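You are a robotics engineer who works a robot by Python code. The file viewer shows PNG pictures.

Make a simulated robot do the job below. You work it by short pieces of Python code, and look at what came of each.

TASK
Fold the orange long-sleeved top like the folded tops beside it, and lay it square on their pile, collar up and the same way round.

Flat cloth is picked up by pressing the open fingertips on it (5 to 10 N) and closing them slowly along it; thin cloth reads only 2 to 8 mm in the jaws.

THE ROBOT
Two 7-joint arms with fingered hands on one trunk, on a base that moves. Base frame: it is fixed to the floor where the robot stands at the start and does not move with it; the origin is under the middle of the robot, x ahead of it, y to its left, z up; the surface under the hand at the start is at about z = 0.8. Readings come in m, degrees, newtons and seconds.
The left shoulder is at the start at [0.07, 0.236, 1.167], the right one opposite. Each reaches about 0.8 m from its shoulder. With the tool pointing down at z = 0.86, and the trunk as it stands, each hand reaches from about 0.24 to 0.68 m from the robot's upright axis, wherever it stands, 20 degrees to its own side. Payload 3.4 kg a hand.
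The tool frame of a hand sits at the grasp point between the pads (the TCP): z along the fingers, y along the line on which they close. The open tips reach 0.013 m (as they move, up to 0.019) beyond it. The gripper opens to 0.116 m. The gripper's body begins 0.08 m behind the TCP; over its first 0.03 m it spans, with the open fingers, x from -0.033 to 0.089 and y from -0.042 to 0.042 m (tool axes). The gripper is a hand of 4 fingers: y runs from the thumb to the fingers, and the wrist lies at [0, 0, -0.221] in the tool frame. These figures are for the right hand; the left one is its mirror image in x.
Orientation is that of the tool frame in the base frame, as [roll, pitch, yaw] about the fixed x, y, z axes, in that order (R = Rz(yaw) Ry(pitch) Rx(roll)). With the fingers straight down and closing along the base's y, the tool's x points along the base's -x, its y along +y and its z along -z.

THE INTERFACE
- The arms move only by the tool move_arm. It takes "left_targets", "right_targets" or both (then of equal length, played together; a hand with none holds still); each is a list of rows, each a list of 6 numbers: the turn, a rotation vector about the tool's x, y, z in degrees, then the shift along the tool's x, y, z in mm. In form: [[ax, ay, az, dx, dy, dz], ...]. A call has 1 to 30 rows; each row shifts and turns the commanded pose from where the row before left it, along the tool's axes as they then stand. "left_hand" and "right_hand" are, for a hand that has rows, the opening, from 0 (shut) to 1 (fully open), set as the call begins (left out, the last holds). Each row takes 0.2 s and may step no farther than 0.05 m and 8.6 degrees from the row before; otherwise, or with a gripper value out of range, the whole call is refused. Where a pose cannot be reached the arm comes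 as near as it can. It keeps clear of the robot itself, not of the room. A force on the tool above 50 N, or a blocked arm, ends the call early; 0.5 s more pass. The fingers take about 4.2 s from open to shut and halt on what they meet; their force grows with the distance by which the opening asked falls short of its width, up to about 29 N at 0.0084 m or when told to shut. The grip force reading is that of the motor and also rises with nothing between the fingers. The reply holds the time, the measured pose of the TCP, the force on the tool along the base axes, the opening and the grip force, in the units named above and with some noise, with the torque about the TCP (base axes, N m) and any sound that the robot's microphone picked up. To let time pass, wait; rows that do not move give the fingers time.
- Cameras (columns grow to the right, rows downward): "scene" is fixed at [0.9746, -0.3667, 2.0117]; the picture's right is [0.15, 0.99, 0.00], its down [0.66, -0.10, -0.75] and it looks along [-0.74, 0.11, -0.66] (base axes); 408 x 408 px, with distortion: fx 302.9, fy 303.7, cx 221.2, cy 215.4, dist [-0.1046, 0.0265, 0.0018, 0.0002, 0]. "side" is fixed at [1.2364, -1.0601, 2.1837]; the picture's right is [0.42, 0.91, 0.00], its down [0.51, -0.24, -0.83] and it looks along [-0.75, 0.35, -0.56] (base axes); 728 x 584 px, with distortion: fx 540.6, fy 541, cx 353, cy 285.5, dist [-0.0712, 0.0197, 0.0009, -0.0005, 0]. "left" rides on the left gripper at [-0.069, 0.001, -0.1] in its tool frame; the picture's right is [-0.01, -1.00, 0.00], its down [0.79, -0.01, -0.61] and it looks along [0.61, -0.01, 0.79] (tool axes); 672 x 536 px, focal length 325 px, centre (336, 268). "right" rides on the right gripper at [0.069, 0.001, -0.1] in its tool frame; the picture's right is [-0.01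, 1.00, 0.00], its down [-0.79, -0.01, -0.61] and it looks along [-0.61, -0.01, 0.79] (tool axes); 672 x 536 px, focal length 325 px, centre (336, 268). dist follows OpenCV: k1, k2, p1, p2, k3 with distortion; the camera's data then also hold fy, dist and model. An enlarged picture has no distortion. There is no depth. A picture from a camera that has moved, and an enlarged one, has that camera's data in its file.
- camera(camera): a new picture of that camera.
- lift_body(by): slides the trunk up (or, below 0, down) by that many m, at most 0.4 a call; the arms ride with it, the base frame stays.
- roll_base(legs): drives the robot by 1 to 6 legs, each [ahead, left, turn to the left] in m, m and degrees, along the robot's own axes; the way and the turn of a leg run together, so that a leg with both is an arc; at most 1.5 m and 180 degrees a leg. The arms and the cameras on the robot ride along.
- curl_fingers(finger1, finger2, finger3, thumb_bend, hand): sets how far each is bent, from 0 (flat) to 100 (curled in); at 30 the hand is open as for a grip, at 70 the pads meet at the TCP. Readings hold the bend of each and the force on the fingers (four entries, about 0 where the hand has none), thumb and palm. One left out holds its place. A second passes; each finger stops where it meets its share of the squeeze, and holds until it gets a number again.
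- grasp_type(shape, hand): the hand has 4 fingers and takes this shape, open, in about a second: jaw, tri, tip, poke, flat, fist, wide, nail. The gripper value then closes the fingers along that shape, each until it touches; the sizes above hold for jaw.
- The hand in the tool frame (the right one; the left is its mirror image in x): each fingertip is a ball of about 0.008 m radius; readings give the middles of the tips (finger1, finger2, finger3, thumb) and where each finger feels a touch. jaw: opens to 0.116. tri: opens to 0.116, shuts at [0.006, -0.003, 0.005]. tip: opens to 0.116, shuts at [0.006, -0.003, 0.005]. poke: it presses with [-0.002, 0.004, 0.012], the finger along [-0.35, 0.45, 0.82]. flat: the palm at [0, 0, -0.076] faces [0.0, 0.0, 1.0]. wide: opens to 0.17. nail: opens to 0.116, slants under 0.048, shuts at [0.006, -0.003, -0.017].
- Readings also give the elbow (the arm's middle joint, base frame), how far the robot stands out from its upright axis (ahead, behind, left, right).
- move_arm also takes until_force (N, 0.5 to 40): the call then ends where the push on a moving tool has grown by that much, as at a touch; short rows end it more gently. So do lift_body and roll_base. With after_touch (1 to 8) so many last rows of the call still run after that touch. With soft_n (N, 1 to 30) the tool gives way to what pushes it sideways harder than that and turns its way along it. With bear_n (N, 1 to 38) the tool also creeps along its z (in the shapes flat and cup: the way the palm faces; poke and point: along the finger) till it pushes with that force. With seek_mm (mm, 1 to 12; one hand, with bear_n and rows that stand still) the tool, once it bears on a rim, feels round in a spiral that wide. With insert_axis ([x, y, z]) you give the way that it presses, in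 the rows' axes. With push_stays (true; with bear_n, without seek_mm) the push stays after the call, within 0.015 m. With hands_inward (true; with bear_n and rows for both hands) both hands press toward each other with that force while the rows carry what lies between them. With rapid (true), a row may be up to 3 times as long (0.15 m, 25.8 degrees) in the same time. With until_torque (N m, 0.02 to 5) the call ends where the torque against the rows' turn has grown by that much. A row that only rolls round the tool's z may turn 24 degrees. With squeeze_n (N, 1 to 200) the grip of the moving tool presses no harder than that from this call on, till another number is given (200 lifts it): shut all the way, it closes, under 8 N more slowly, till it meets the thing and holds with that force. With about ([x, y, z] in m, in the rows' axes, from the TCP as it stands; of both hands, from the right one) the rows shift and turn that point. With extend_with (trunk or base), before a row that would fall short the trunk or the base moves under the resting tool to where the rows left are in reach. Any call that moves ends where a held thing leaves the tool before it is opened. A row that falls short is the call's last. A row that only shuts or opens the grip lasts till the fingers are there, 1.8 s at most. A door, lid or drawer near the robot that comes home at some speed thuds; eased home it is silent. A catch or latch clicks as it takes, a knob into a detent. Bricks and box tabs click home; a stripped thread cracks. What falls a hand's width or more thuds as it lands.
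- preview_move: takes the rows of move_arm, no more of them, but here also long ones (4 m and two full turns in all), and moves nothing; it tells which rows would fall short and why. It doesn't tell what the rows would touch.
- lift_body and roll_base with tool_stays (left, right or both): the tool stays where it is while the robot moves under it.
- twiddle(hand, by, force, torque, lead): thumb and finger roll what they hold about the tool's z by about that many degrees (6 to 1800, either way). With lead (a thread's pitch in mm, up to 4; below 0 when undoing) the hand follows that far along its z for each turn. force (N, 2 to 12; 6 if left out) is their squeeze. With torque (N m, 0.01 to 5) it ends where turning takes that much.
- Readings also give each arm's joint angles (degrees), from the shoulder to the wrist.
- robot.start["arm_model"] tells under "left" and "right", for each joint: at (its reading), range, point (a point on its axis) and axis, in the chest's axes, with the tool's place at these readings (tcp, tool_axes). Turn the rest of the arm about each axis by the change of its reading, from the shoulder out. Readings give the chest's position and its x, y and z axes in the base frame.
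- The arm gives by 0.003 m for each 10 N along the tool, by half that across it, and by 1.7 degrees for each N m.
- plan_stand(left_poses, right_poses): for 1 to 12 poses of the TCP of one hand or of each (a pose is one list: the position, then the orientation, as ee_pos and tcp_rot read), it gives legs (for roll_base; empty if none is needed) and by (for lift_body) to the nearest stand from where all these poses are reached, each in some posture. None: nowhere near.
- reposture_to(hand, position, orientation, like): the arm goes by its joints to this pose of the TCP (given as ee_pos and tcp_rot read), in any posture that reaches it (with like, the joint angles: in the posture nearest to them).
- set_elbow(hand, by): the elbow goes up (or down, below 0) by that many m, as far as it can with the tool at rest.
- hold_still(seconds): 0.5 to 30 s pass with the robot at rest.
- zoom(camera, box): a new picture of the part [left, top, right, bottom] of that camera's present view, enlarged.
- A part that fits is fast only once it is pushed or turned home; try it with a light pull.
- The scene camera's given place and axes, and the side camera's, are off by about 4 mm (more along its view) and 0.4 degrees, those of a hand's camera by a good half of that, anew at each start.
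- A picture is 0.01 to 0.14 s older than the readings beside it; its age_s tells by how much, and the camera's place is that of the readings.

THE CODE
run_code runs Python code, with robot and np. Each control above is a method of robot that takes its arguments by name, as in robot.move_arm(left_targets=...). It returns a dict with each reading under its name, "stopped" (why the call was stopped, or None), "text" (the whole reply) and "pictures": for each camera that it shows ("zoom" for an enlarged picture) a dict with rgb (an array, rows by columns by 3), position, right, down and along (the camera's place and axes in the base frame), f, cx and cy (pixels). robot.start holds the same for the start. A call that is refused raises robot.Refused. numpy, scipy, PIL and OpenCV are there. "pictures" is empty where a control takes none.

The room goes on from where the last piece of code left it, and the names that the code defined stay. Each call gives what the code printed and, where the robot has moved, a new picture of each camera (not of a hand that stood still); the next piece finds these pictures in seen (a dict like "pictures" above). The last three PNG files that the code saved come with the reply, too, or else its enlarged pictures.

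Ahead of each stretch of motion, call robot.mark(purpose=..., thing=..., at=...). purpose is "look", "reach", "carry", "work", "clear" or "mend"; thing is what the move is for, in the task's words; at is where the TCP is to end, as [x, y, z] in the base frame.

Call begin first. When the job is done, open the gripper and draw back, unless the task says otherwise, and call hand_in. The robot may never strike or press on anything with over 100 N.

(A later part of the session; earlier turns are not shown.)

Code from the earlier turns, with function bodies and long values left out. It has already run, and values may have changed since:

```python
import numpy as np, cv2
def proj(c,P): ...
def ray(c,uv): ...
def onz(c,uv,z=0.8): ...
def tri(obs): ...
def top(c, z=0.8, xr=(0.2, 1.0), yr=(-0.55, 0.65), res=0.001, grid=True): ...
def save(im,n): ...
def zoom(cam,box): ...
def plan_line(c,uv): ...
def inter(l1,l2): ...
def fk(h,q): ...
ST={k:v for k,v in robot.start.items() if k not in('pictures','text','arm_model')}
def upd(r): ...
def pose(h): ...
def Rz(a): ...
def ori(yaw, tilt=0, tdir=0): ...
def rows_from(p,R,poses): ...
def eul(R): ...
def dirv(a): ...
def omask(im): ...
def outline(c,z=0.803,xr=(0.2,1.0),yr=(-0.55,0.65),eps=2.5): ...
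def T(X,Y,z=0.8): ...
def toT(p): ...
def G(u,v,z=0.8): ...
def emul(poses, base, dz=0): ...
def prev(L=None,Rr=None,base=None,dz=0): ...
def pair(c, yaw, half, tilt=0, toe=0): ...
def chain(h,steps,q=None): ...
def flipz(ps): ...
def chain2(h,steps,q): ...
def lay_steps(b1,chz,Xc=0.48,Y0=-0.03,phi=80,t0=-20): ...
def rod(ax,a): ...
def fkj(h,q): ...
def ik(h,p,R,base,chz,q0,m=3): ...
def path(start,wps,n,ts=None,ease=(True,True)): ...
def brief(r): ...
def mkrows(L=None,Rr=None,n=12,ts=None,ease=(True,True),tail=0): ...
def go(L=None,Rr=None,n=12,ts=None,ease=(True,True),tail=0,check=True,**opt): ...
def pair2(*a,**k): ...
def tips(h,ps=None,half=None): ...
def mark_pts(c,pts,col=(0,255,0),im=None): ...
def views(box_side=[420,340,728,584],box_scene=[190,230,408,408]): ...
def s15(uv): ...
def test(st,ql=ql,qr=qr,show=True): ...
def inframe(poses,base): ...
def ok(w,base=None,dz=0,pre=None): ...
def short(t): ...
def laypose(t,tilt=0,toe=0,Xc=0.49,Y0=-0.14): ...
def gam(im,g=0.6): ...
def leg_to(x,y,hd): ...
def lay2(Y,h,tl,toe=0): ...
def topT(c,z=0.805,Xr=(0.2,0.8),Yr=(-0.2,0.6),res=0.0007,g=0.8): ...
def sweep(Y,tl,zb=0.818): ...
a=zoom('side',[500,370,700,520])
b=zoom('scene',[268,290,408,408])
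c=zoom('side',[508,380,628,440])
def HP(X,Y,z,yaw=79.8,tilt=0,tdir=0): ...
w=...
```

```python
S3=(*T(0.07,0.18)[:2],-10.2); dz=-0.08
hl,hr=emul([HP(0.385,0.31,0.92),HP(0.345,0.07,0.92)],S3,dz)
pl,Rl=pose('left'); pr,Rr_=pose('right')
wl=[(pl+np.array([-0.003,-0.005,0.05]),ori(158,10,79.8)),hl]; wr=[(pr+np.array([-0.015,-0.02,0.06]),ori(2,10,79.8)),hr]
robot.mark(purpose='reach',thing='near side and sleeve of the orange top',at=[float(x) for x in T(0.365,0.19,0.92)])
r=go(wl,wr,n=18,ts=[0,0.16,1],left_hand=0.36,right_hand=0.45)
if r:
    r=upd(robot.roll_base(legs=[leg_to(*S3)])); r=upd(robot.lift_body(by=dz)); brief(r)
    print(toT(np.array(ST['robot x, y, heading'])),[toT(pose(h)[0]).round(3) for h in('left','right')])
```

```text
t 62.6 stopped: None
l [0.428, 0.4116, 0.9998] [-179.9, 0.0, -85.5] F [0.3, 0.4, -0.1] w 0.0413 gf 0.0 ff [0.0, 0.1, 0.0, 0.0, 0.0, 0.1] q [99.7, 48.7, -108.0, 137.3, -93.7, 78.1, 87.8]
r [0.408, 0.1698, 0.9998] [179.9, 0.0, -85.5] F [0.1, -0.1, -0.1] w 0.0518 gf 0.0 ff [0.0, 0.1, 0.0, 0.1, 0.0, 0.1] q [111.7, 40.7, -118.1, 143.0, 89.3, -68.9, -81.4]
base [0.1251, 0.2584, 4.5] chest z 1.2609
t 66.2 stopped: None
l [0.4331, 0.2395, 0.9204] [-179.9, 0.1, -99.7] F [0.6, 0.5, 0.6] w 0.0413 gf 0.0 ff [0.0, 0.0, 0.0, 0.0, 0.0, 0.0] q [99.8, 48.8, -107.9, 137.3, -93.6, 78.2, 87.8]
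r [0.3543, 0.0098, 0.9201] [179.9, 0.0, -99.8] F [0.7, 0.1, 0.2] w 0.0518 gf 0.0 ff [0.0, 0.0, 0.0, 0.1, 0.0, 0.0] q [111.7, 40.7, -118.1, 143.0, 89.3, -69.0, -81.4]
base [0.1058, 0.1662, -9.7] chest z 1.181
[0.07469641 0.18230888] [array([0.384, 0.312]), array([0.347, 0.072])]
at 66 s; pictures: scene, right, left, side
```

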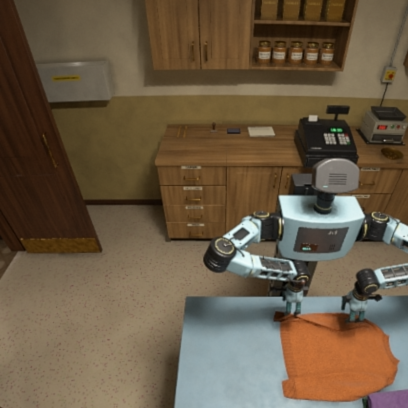

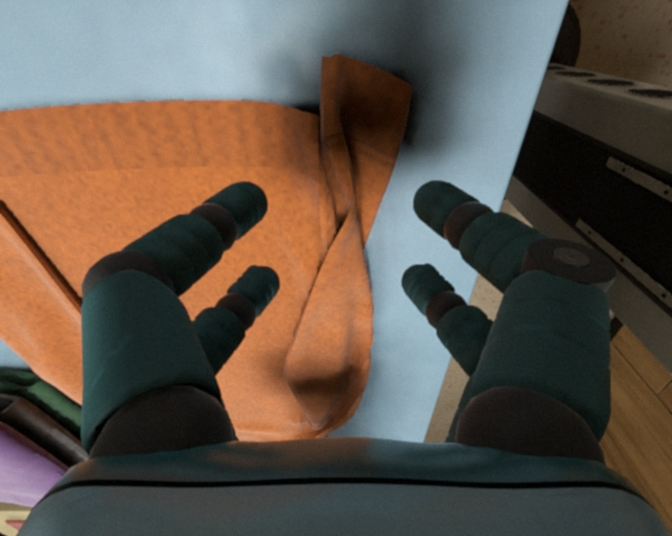

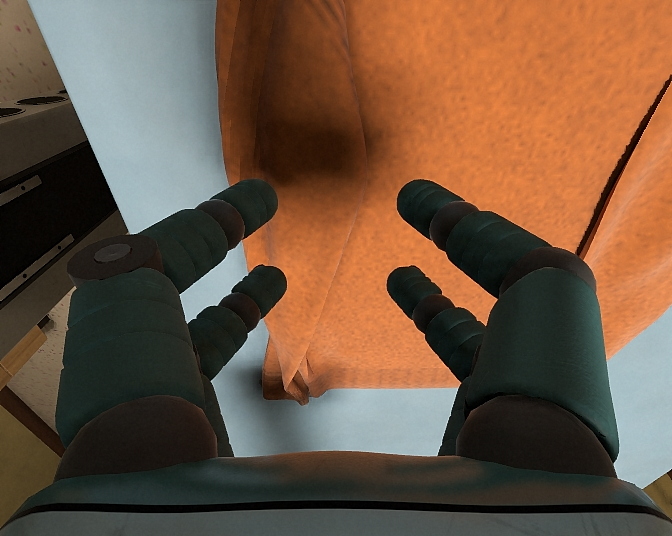

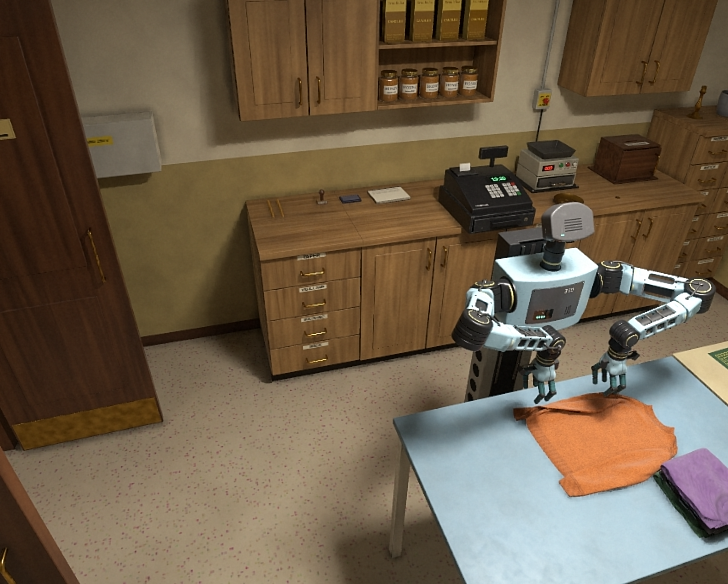

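```python
c1=zoom('right',[240,40,440,300]); c2=zoom('left',[230,300,370,420]); c3=zoom('right',[260,280,420,440])
save(gam(c1['rgb'],0.65),'a1.png'); save(np.hstack([gam(c2['rgb'],0.65),gam(c3['rgb'],0.65)]),'a2.png')
a=zoom('side',[500,370,700,520]); save(topT(a,z=0.808,Xr=(0.25,0.75),Yr=(-0.05,0.6),res=0.0006),'a3.png')
```

```text
at 66 s; pictures: a1.png, a2.png, a3.png
```

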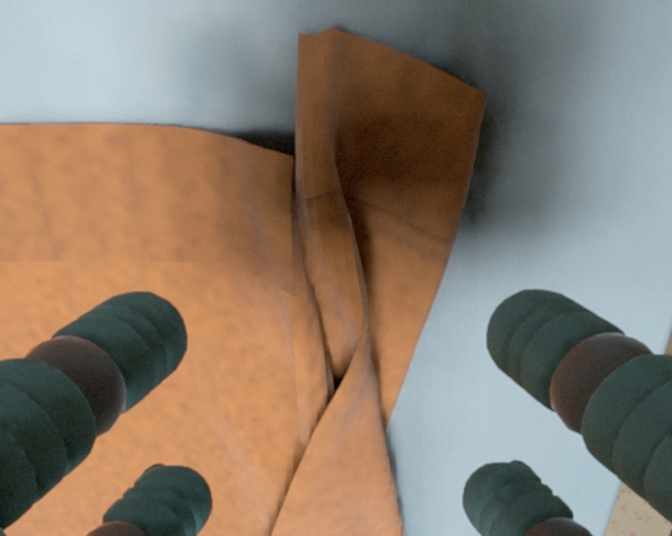

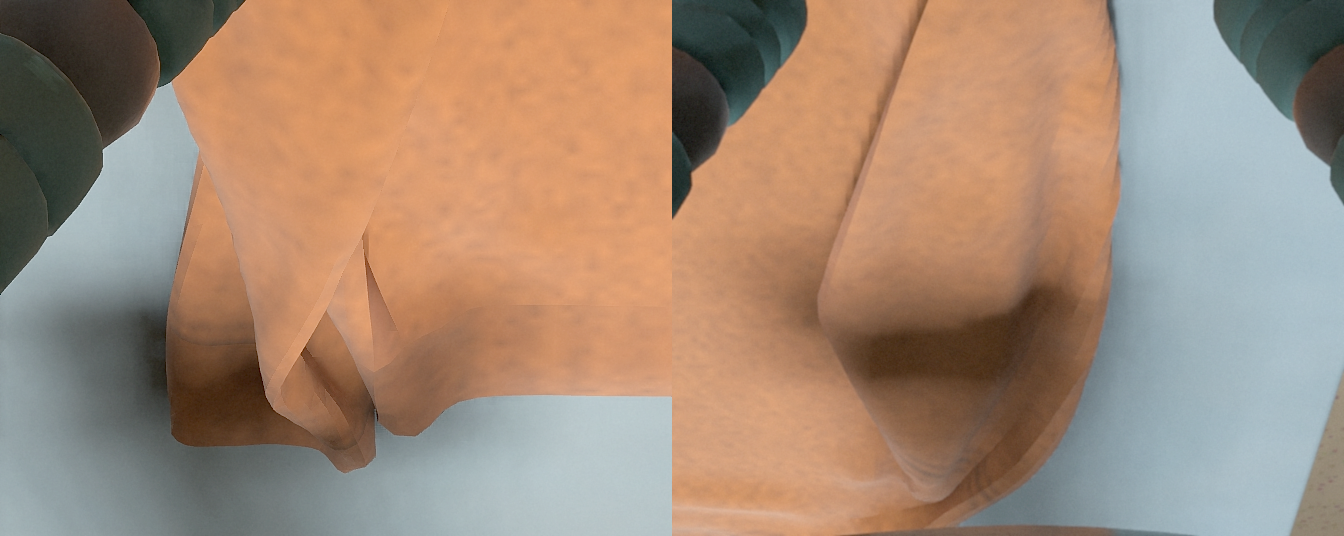

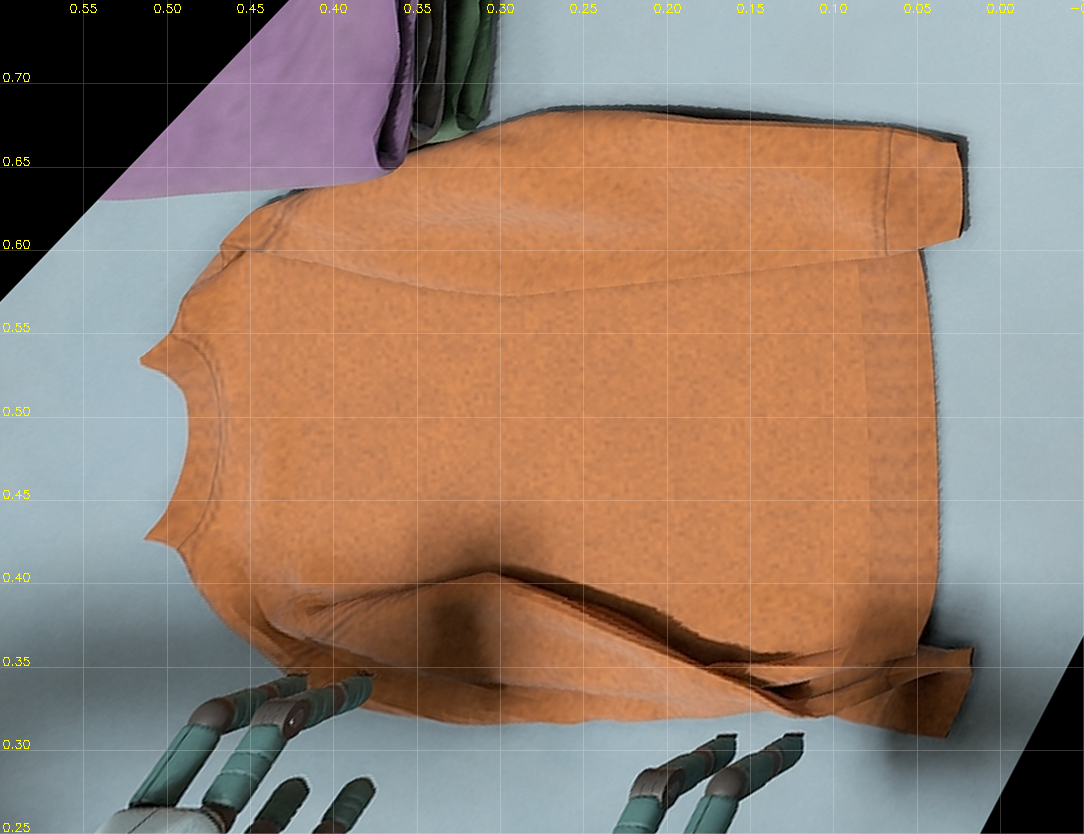

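```python
cs=zoom('side',[508,380,628,440]); Ln=seen['left'] if 'left' in seen else robot.camera(camera='left')['pictures']['left']
def show(n,obs):
    P,e=tri(obs); print(n,toT(P).round(4),P[2].round(4),np.round(e,4)); return P
show('hem corner',[(c1,(295,155)),(cs,(105,332))])
show('hem corner L',[(c1,(295,155)),(c2,(385,432))])
show('cuff inner',[(c1,(300,35)),(cs,(47,349))])
show('cuff inner L',[(c1,(300,35)),(c2,(370,462))])
show('cuff outer',[(c1,(486,96)),(cs,(31,275))])
show('cuff outer L',[(c1,(486,96)),(c2,(175,440))])
show('peak',[(c1,(370,335)),(cs,(163,265))])
show('peak L',[(c1,(370,335)),(c2,(275,405))])
show('armpit',[(c3,(819-672,303)),(cs,(545,309))])
show('armpit L',[(Ln,(366,160)),(cs,(545,309))])
show('armpit LR',[(Ln,(366,160)),(c3,(819-672,303))])
c4=zoom('left',[200,0,420,200]); save(gam(c4['rgb'],0.65),'a1.png'); save(gam(cs['rgb'],0.8),'a2.png')
```

```text
hem corner [0.3583 0.0498] 0.8095 [0.0019 0.0019]
hem corner L [0.3587 0.0458] 0.8195 [0.0017 0.0017]
cuff inner [0.3553 0.0191] 0.8007 [0.0004 0.0004]
cuff inner L [0.3551 0.0185] 0.8119 [0.0001 0.0001]
cuff outer [0.3036 0.0349] 0.8038 [0.0012 0.0012]
cuff outer L [0.3053 0.0325] 0.8142 [0.0003 0.0003]
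peak [0.335  0.0981] 0.8264 [0.001 0.001]
peak L [0.3373 0.0902] 0.8401 [0.0015 0.0015]
armpit [0.4062 0.3076] 0.8059 [0.0006 0.0006]
armpit L [0.405  0.3077] 0.8061 [0.0009 0.0009]
armpit LR [0.4053 0.3069] 0.8057 [0.001 0.001]
at 66 s; pictures: a1.png, a2.png
```

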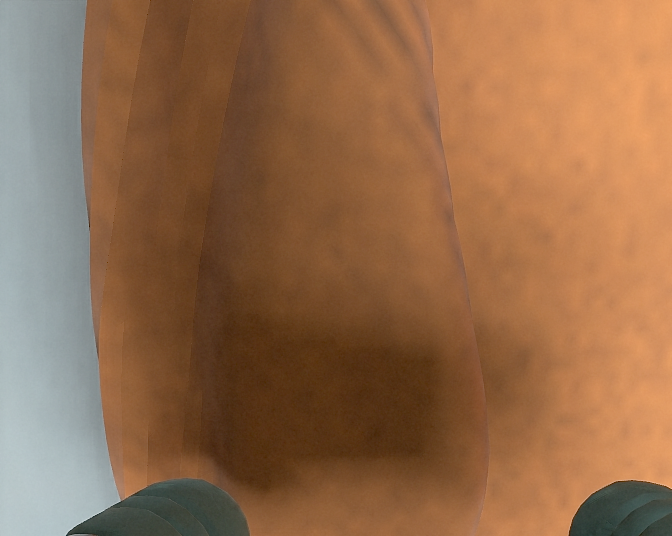

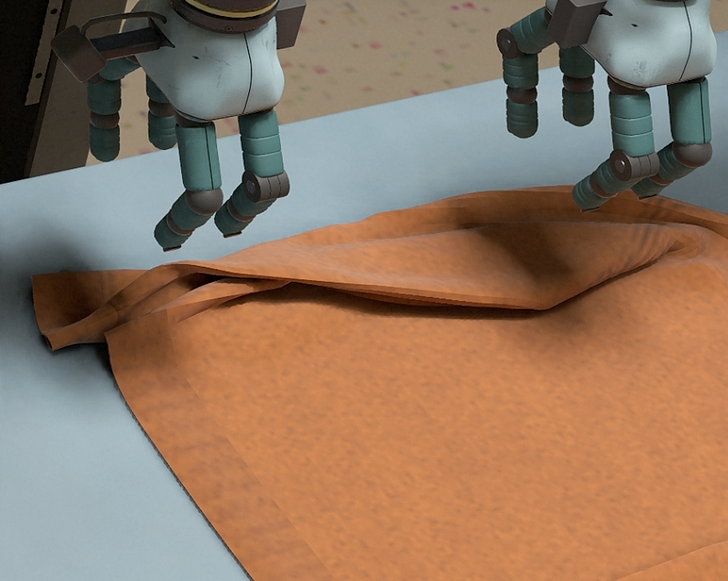

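```python
c5=zoom('left',[270,130,420,400]); save(gam(c5['rgb'],0.8),'a1.png')
def curve_tri(cA,ptsA,cB,ptsB):
    # for each point of view A find the height at which it falls on the polyline of view B
    B=np.array(ptsB,float); Bd=np.concatenate([np.linspace(B[i],B[i+1],200) for i in range(len(B)-1)])
    for p in ptsA:
        zs_=np.arange(0.795,0.87,0.0005); P=np.array([onz(cA,p,z) for z in zs_]); uv,_=proj(cB,P)
        d=np.linalg.norm(uv[:,None]-Bd[None],axis=2).min(1); i=d.argmin(); print(p,toT(P[i]).round(3),P[i][2].round(4),d[i].round(1))
curve_tri(Ln,[(366,160),(360,195),(353,222),(340,262),(324,312),(310,355)],cs,[(690,238),(545,309),(450,301),(350,288),(290,277),(230,268),(185,262),(163,265)])
```

```text
(366, 160) [0.404 0.307] 0.805 0.4
(360, 195) [0.401 0.284] 0.811 0.4
(353, 222) [0.397 0.265] 0.814 0.3
(340, 262) [0.389 0.232] 0.819 0.4
(324, 312) [0.376 0.187] 0.828 0.4
(310, 355) [0.364 0.143] 0.8375 0.4
at 66 s; pictures: a1.png
```

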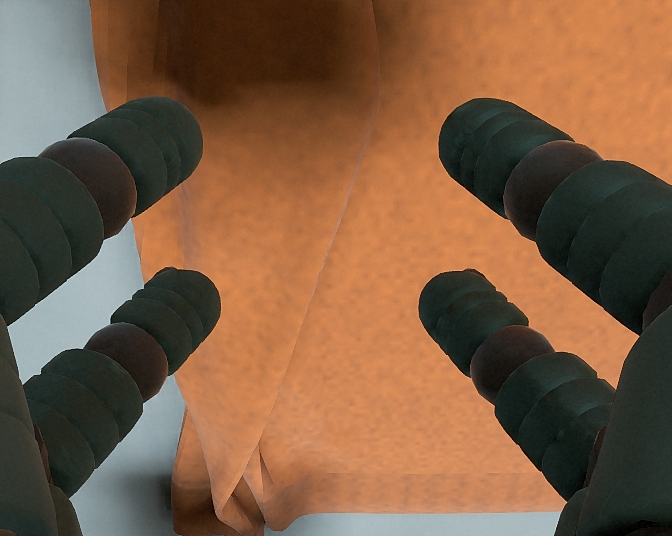

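```python
yl=79.8-12
Ld=HP(0.390,0.243,0.833,yl,35,yl+90); Rd=HP(0.352,0.078,0.826)
print(toT(tips('left',Ld)).round(3),tips('left',Ld)[:,2].round(4))
r=go([HP(0.397,0.255,0.872,yl+2,27,yl+90),Ld],[HP(0.351,0.077,0.86),Rd],n=10,ts=[0,0.62,1])
```

```text
[[0.369 0.267]
 [0.361 0.229]
 [0.407 0.22 ]
 [0.414 0.257]] [0.8449 0.8461 0.8136 0.8128]
t 68.8 stopped: None
l [0.4273, 0.1698, 0.8328] [144.8, 0.2, -112.4] F [-1.3, -0.5, 1.6] w 0.0413 gf 0.1 ff [0.0, 0.0, 0.1, 0.0, 0.0, 0.1] q [80.1, 17.9, -107.6, 88.5, -69.4, 88.5, 55.1]
r [0.3601, 0.0137, 0.8254] [179.8, 0.0, -100.3] F [0.3, 0.1, 0.6] w 0.0518 gf 0.2 ff [0.0, 0.1, 0.0, 0.1, 0.0, 0.1] q [98.9, 33.2, -128.0, 134.5, 71.0, -61.5, -75.7]
base [0.1058, 0.1662, -9.7] chest z 1.1808
at 69 s; pictures: scene, right, left, side
```

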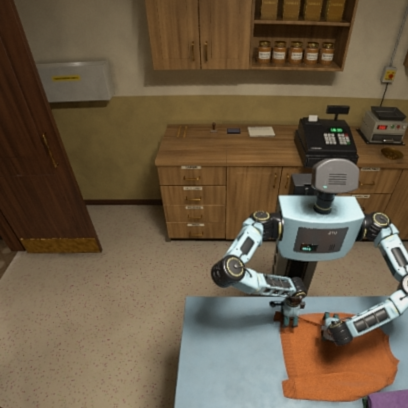

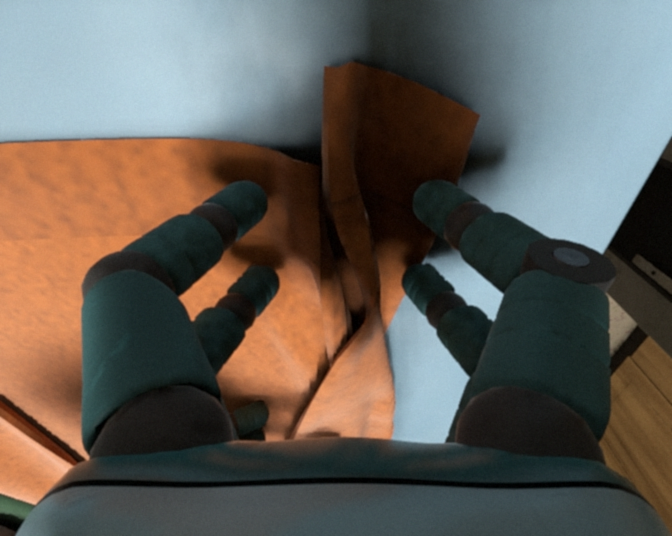

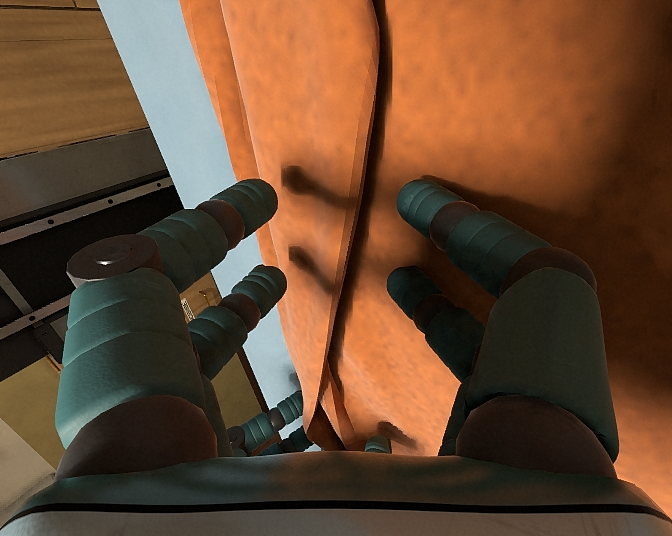

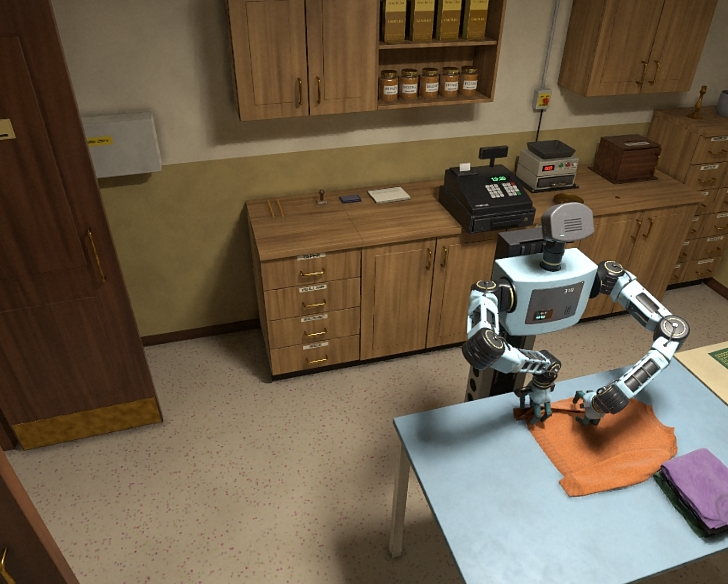

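```python
Ld2=(T(0.390,0.243,0.8315)+0.026*dirv(yl+90),Ld[1]); Rd2=HP(0.352,0.078,0.8145)
r=go([Ld2],[Rd2],n=5)
r=go([(Ld2[0]+np.array([0,0,-0.002]),Ld2[1])],[HP(0.364,0.078,0.8145)],n=10,left_hand=0,right_hand=0,ease=(False,False))
a=zoom('side',[500,370,640,460]); save(gam(a['rgb'],0.75),'a1.png')
```

```text
t 70.3 stopped: None
l [0.403, 0.1793, 0.8315] [145.1, -0.1, -111.9] F [-0.6, -0.5, 1.0] w 0.0416 gf 0.0 ff [0.0, 0.0, 0.0, 0.0, 0.0, 0.1] q [80.1, 21.1, -108.3, 95.8, -70.6, 85.8, 59.1]
r [0.3604, 0.0147, 0.8151] [-179.7, 0.0, -100.3] F [0.0, -0.5, 3.2] w 0.0518 gf 0.1 ff [0.1, 0.0, 0.1, 0.0, 0.0, 0.0] q [97.3, 32.2, -128.8, 133.5, 68.5, -61.0, -74.4]
base [0.1058, 0.1661, -9.7] chest z 1.1808
t 72.9 stopped: None
l [0.4024, 0.1805, 0.8292] [145.0, -0.2, -112.4] F [-1.3, -0.4, 0.6] w 0.0 gf 28.7 ff [0.0, 0.1, 0.0, 0.1, 0.0, 0.0] q [79.8, 20.9, -108.5, 95.6, -70.8, 85.8, 58.6]
r [0.3725, 0.0133, 0.8152] [179.8, -0.2, -99.8] F [0.5, 0.4, 5.8] w 0.0033 gf 29.0 ff [0.0, 0.0, 0.0, 0.0, 0.0, 0.0] q [97.6, 32.2, -128.2, 131.0, 71.2, -60.5, -78.3]
base [0.1058, 0.1662, -9.7] chest z 1.1808
at 73 s; pictures: scene, right, left, side, a1.png
```

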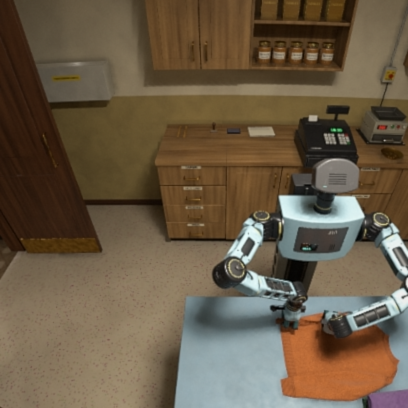

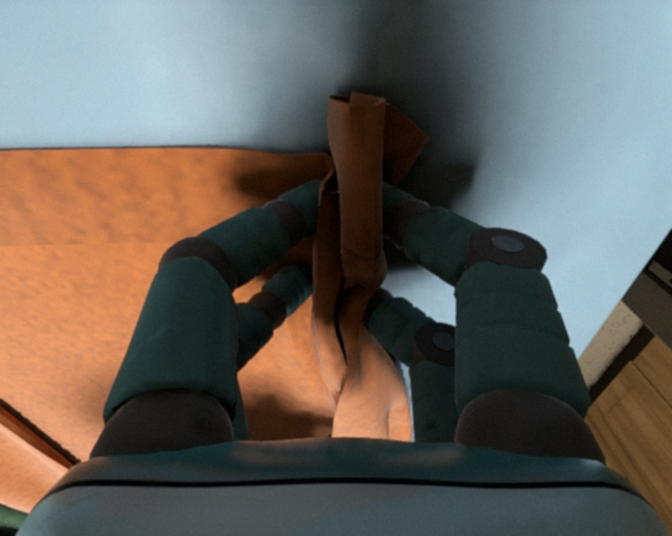

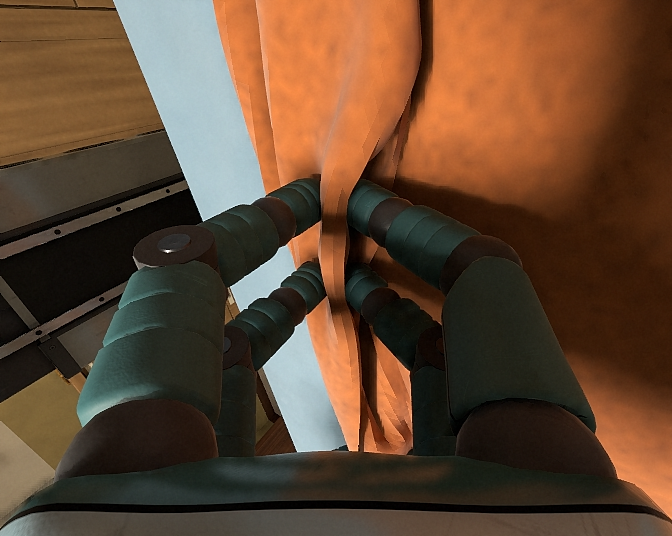

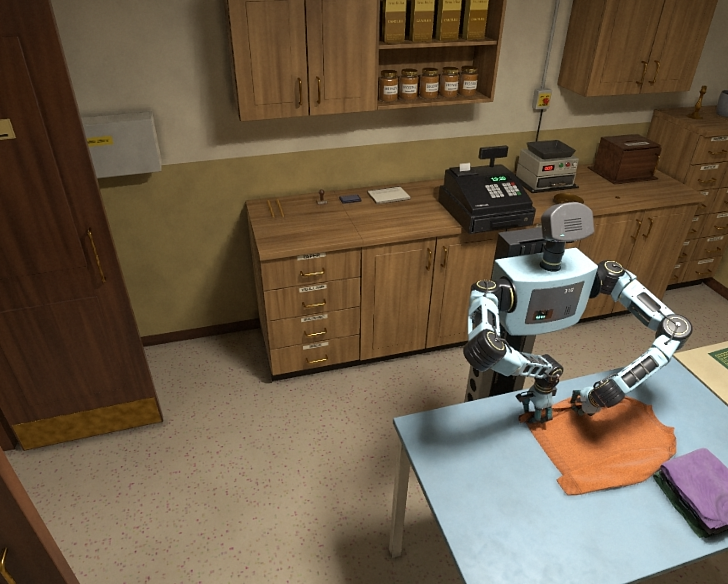

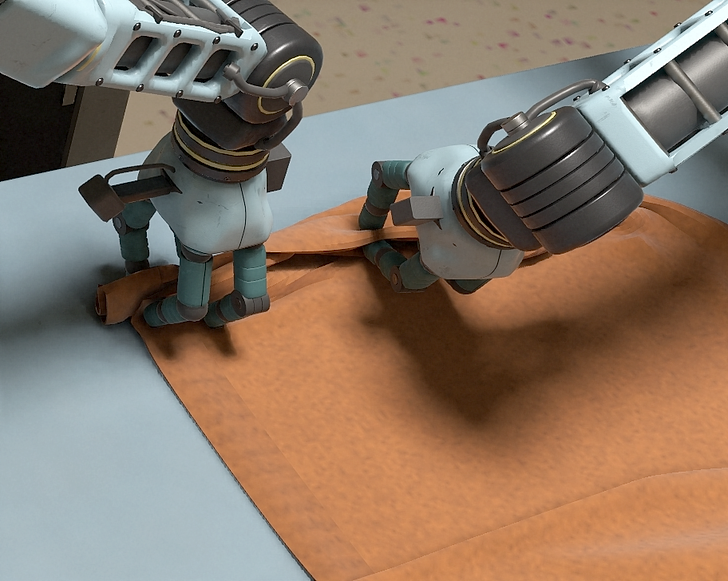

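```python
robot.mark(purpose='work',thing='near side and sleeve of the orange top: fold them in',at=[float(x) for x in T(0.455,0.16,0.825)])
wl=[HP(0.385,0.248,0.85,70,33,160),HP(0.425,0.247,0.853,73,30,163),HP(0.462,0.246,0.832,75,30,165)]
wr=[HP(0.378,0.079,0.836,79.8,4,170),HP(0.41,0.08,0.842,79,10,170),HP(0.442,0.081,0.826,78,15,168)]
r=go(wl,wr,n=12,ts=[0,1,2.2,3.5])
a=zoom('side',[500,370,700,520]); save(gam(a['rgb'],0.75),'a1.png'); save(topT(a,z=0.808,Xr=(0.25,0.75),Yr=(-0.05,0.6),res=0.0006),'a2.png')
```

```text
t 76.0 stopped: None
l [0.4985, 0.1601, 0.8314] [150.0, 0.1, -105.0] F [-1.2, -0.8, 0.6] w 0.0 gf 28.8 ff [0.1, 0.0, 0.0, 0.0, 0.0, 0.0] q [80.6, 16.5, -105.5, 75.9, -70.4, 88.3, 51.4]
r [0.4489, 0.0008, 0.8248] [165.4, 0.5, -102.1] F [-0.3, 0.0, 0.4] w 0.0033 gf 28.8 ff [0.0, 0.0, 0.0, 0.0, 0.0, 0.1] q [94.3, 31.1, -120.4, 104.8, 101.7, -65.7, -110.7]
base [0.1058, 0.1662, -9.7] chest z 1.1812
at 76 s; pictures: scene, right, left, side, a1.png, a2.png
```

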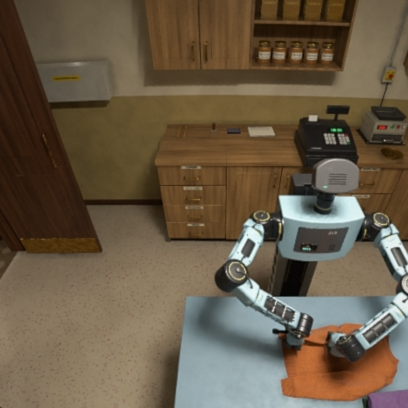

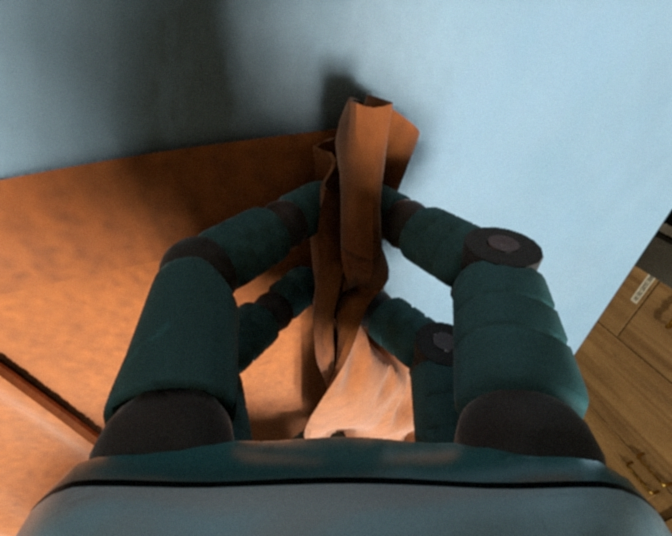

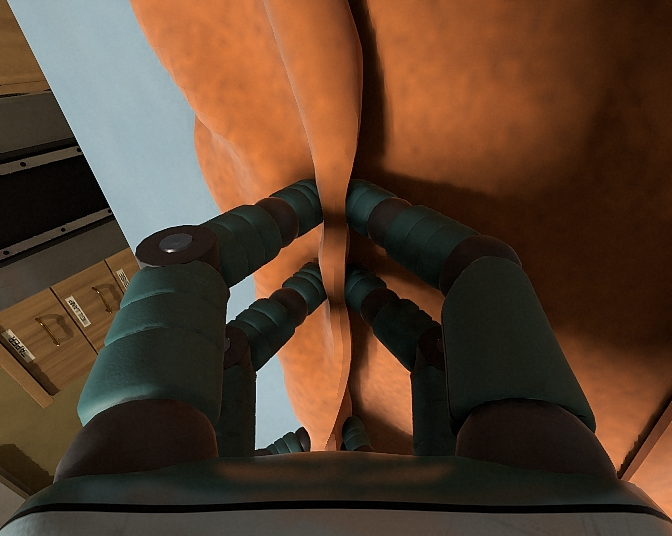

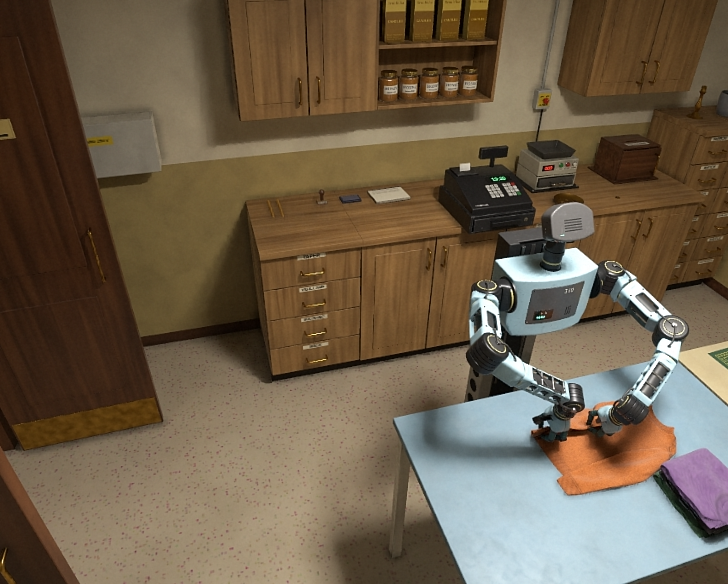

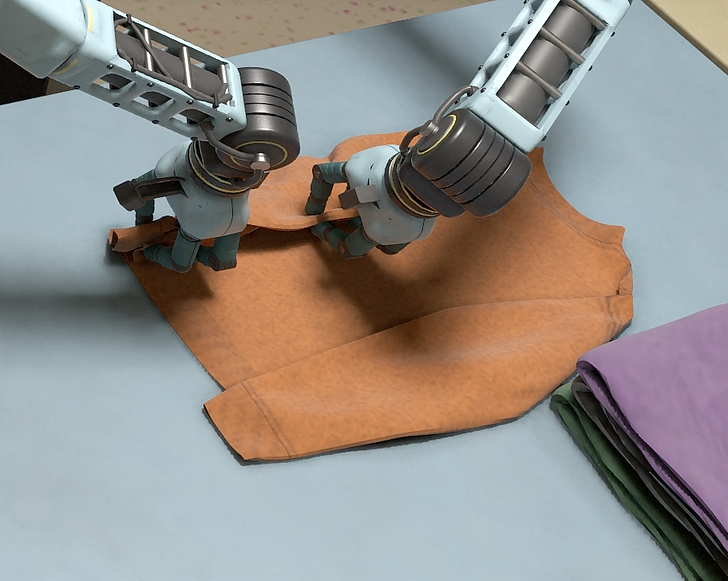

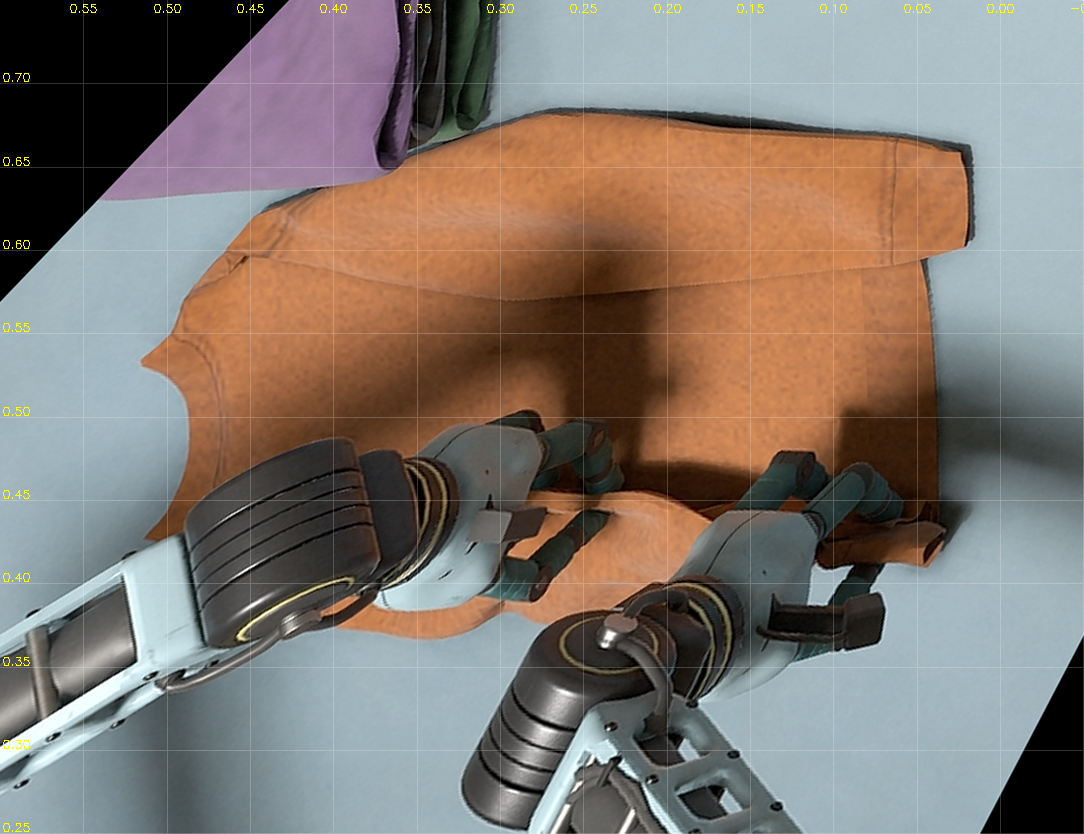

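```python
r=go([HP(0.475,0.249,0.831,76,28,166)],[HP(0.447,0.083,0.825,78,15,168)],n=3)
robot.mark(purpose='clear',thing='near side of the orange top',at=[float(x) for x in T(0.52,0.16,0.87)])
r=go([HP(0.492,0.249,0.833,76,26,166),HP(0.52,0.249,0.838,77,20,166),HP(0.545,0.25,0.875,78,12,166)],[HP(0.462,0.082,0.827,78,13,168),HP(0.487,0.08,0.83,79,8,168),HP(0.515,0.07,0.875,79.8,4,168)],n=13,ts=[0,1.3,2.1,3],left_hand=0.36,right_hand=0.36)
a=zoom('side',[500,370,700,520]); save(gam(a['rgb'],0.75),'a1.png'); save(topT(a,z=0.808,Xr=(0.25,0.75),Yr=(-0.05,0.6),res=0.0006),'a2.png')
```

```text
t 77.3 stopped: None
l [0.5121, 0.161, 0.8317] [151.9, 0.0, -104.0] F [-1.3, -0.8, 0.0] w 0.0 gf 28.9 ff [0.0, 0.1, 0.0, 0.0, 0.0, 0.0] q [81.0, 16.9, -105.3, 74.8, -71.2, 87.6, 50.9]
r [0.4551, 0.0019, 0.825] [164.9, 0.0, -102.0] F [-0.6, -0.5, -0.2] w 0.0033 gf 29.4 ff [0.0, 0.0, 0.0, 0.1, 0.1, 0.0] q [93.8, 29.8, -119.8, 102.6, 102.7, -66.9, -111.8]
base [0.1058, 0.1662, -9.7] chest z 1.1812
t 80.5 stopped: None
l [0.5802, 0.1501, 0.8746] [168.2, 0.6, -102.1] F [0.0, -0.4, -0.4] w 0.0432 gf 0.0 ff [0.0, 0.0, 0.0, 0.0, 0.0, 0.0] q [89.8, 18.7, -105.7, 78.1, -77.5, 81.5, 54.6]
r [0.5186, -0.0219, 0.8746] [175.8, 0.1, -100.4] F [0.3, -0.1, -0.8] w 0.0413 gf 0.1 ff [0.0, 0.1, 0.0, 0.0, 0.0, 0.0] q [101.4, 31.8, -118.6, 101.6, 99.6, -67.8, -114.6]
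base [0.1058, 0.1662, -9.7] chest z 1.1816
at 81 s; pictures: scene, right, left, side, a1.png, a2.png
```

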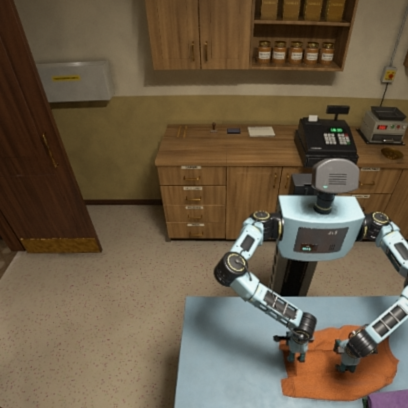

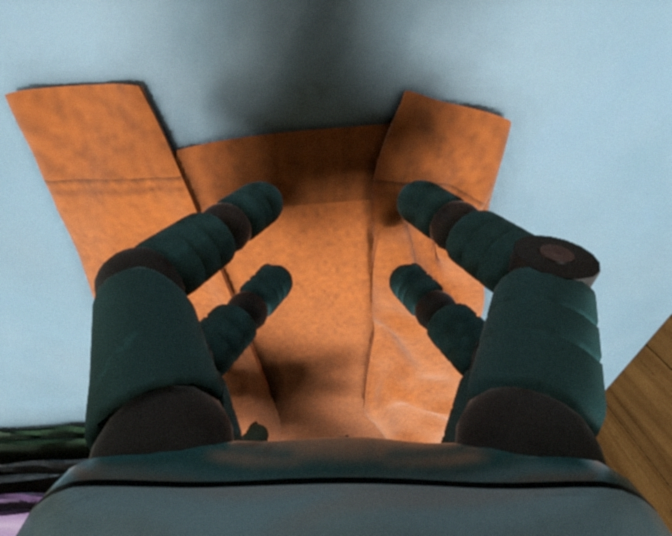

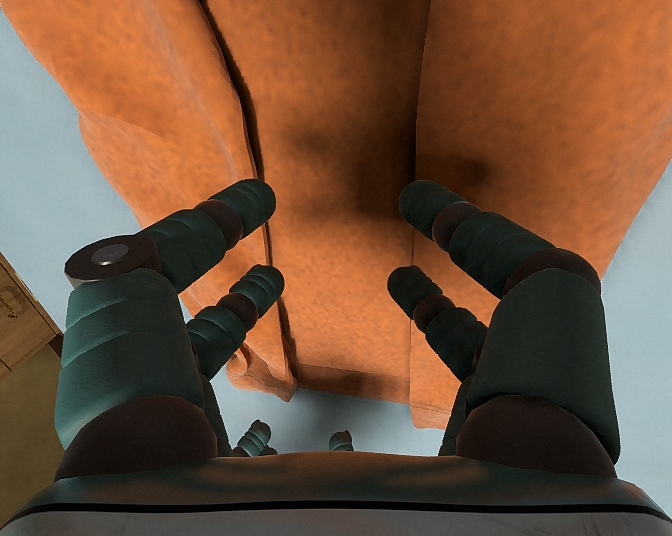

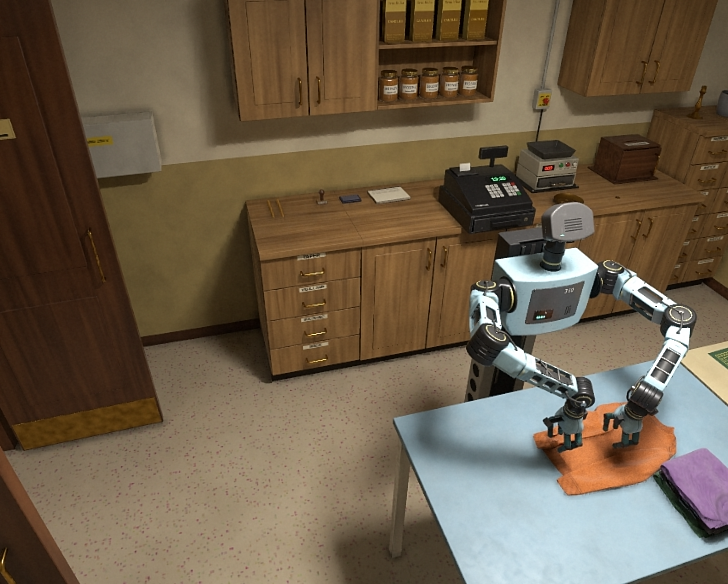

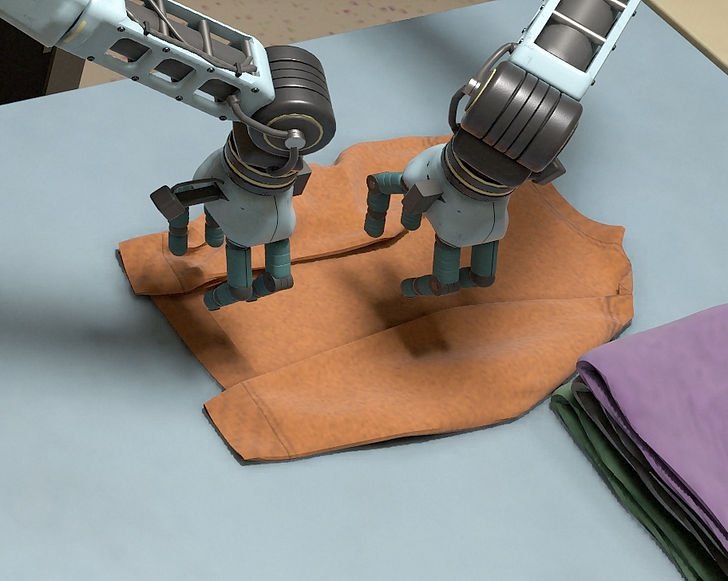

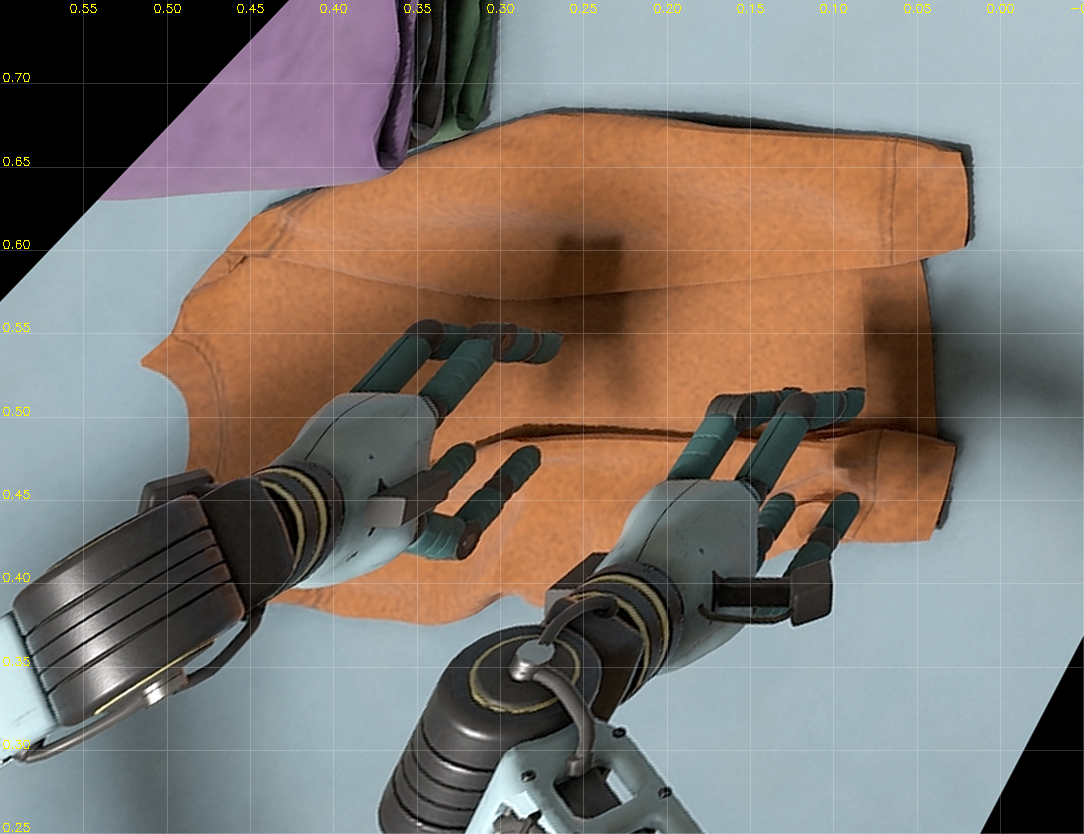

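```python
robot.mark(purpose='reach',thing='far side and sleeve of the orange top',at=[float(x) for x in T(0.648,0.16,0.815)])
r=go([HP(0.653,0.24,0.862,78)],[HP(0.642,0.078,0.862,80)],n=8)
ims=[]
for h in('left','right'):
    cam=robot.camera(camera=h)['pictures'][h]
    t=tips(h); t[:,2]=0.805; ims.append(mark_pts(cam,t,im=gam(cam['rgb'],0.75)))
save(np.hstack(ims),'a1.png')
```

```text
t 82.8 stopped: None
l [0.6856, 0.1196, 0.862] [179.8, -0.1, -102.0] F [-0.3, 0.1, -0.1] w 0.0432 gf 0.1 ff [0.0, 0.0, 0.0, 0.1, 0.1, 0.0] q [86.4, 5.8, -105.2, 49.8, -82.5, 75.7, 41.2]
r [0.6459, -0.0362, 0.8621] [179.7, -0.1, -100.1] F [-0.2, -0.2, -0.1] w 0.0413 gf 0.0 ff [0.1, 0.1, 0.0, 0.0, 0.0, 0.0] q [93.1, 16.4, -114.9, 64.0, 103.8, -70.1, -135.0]
base [0.1058, 0.1662, -9.7] chest z 1.1811
at 83 s; pictures: scene, right, left, side, a1.png
```

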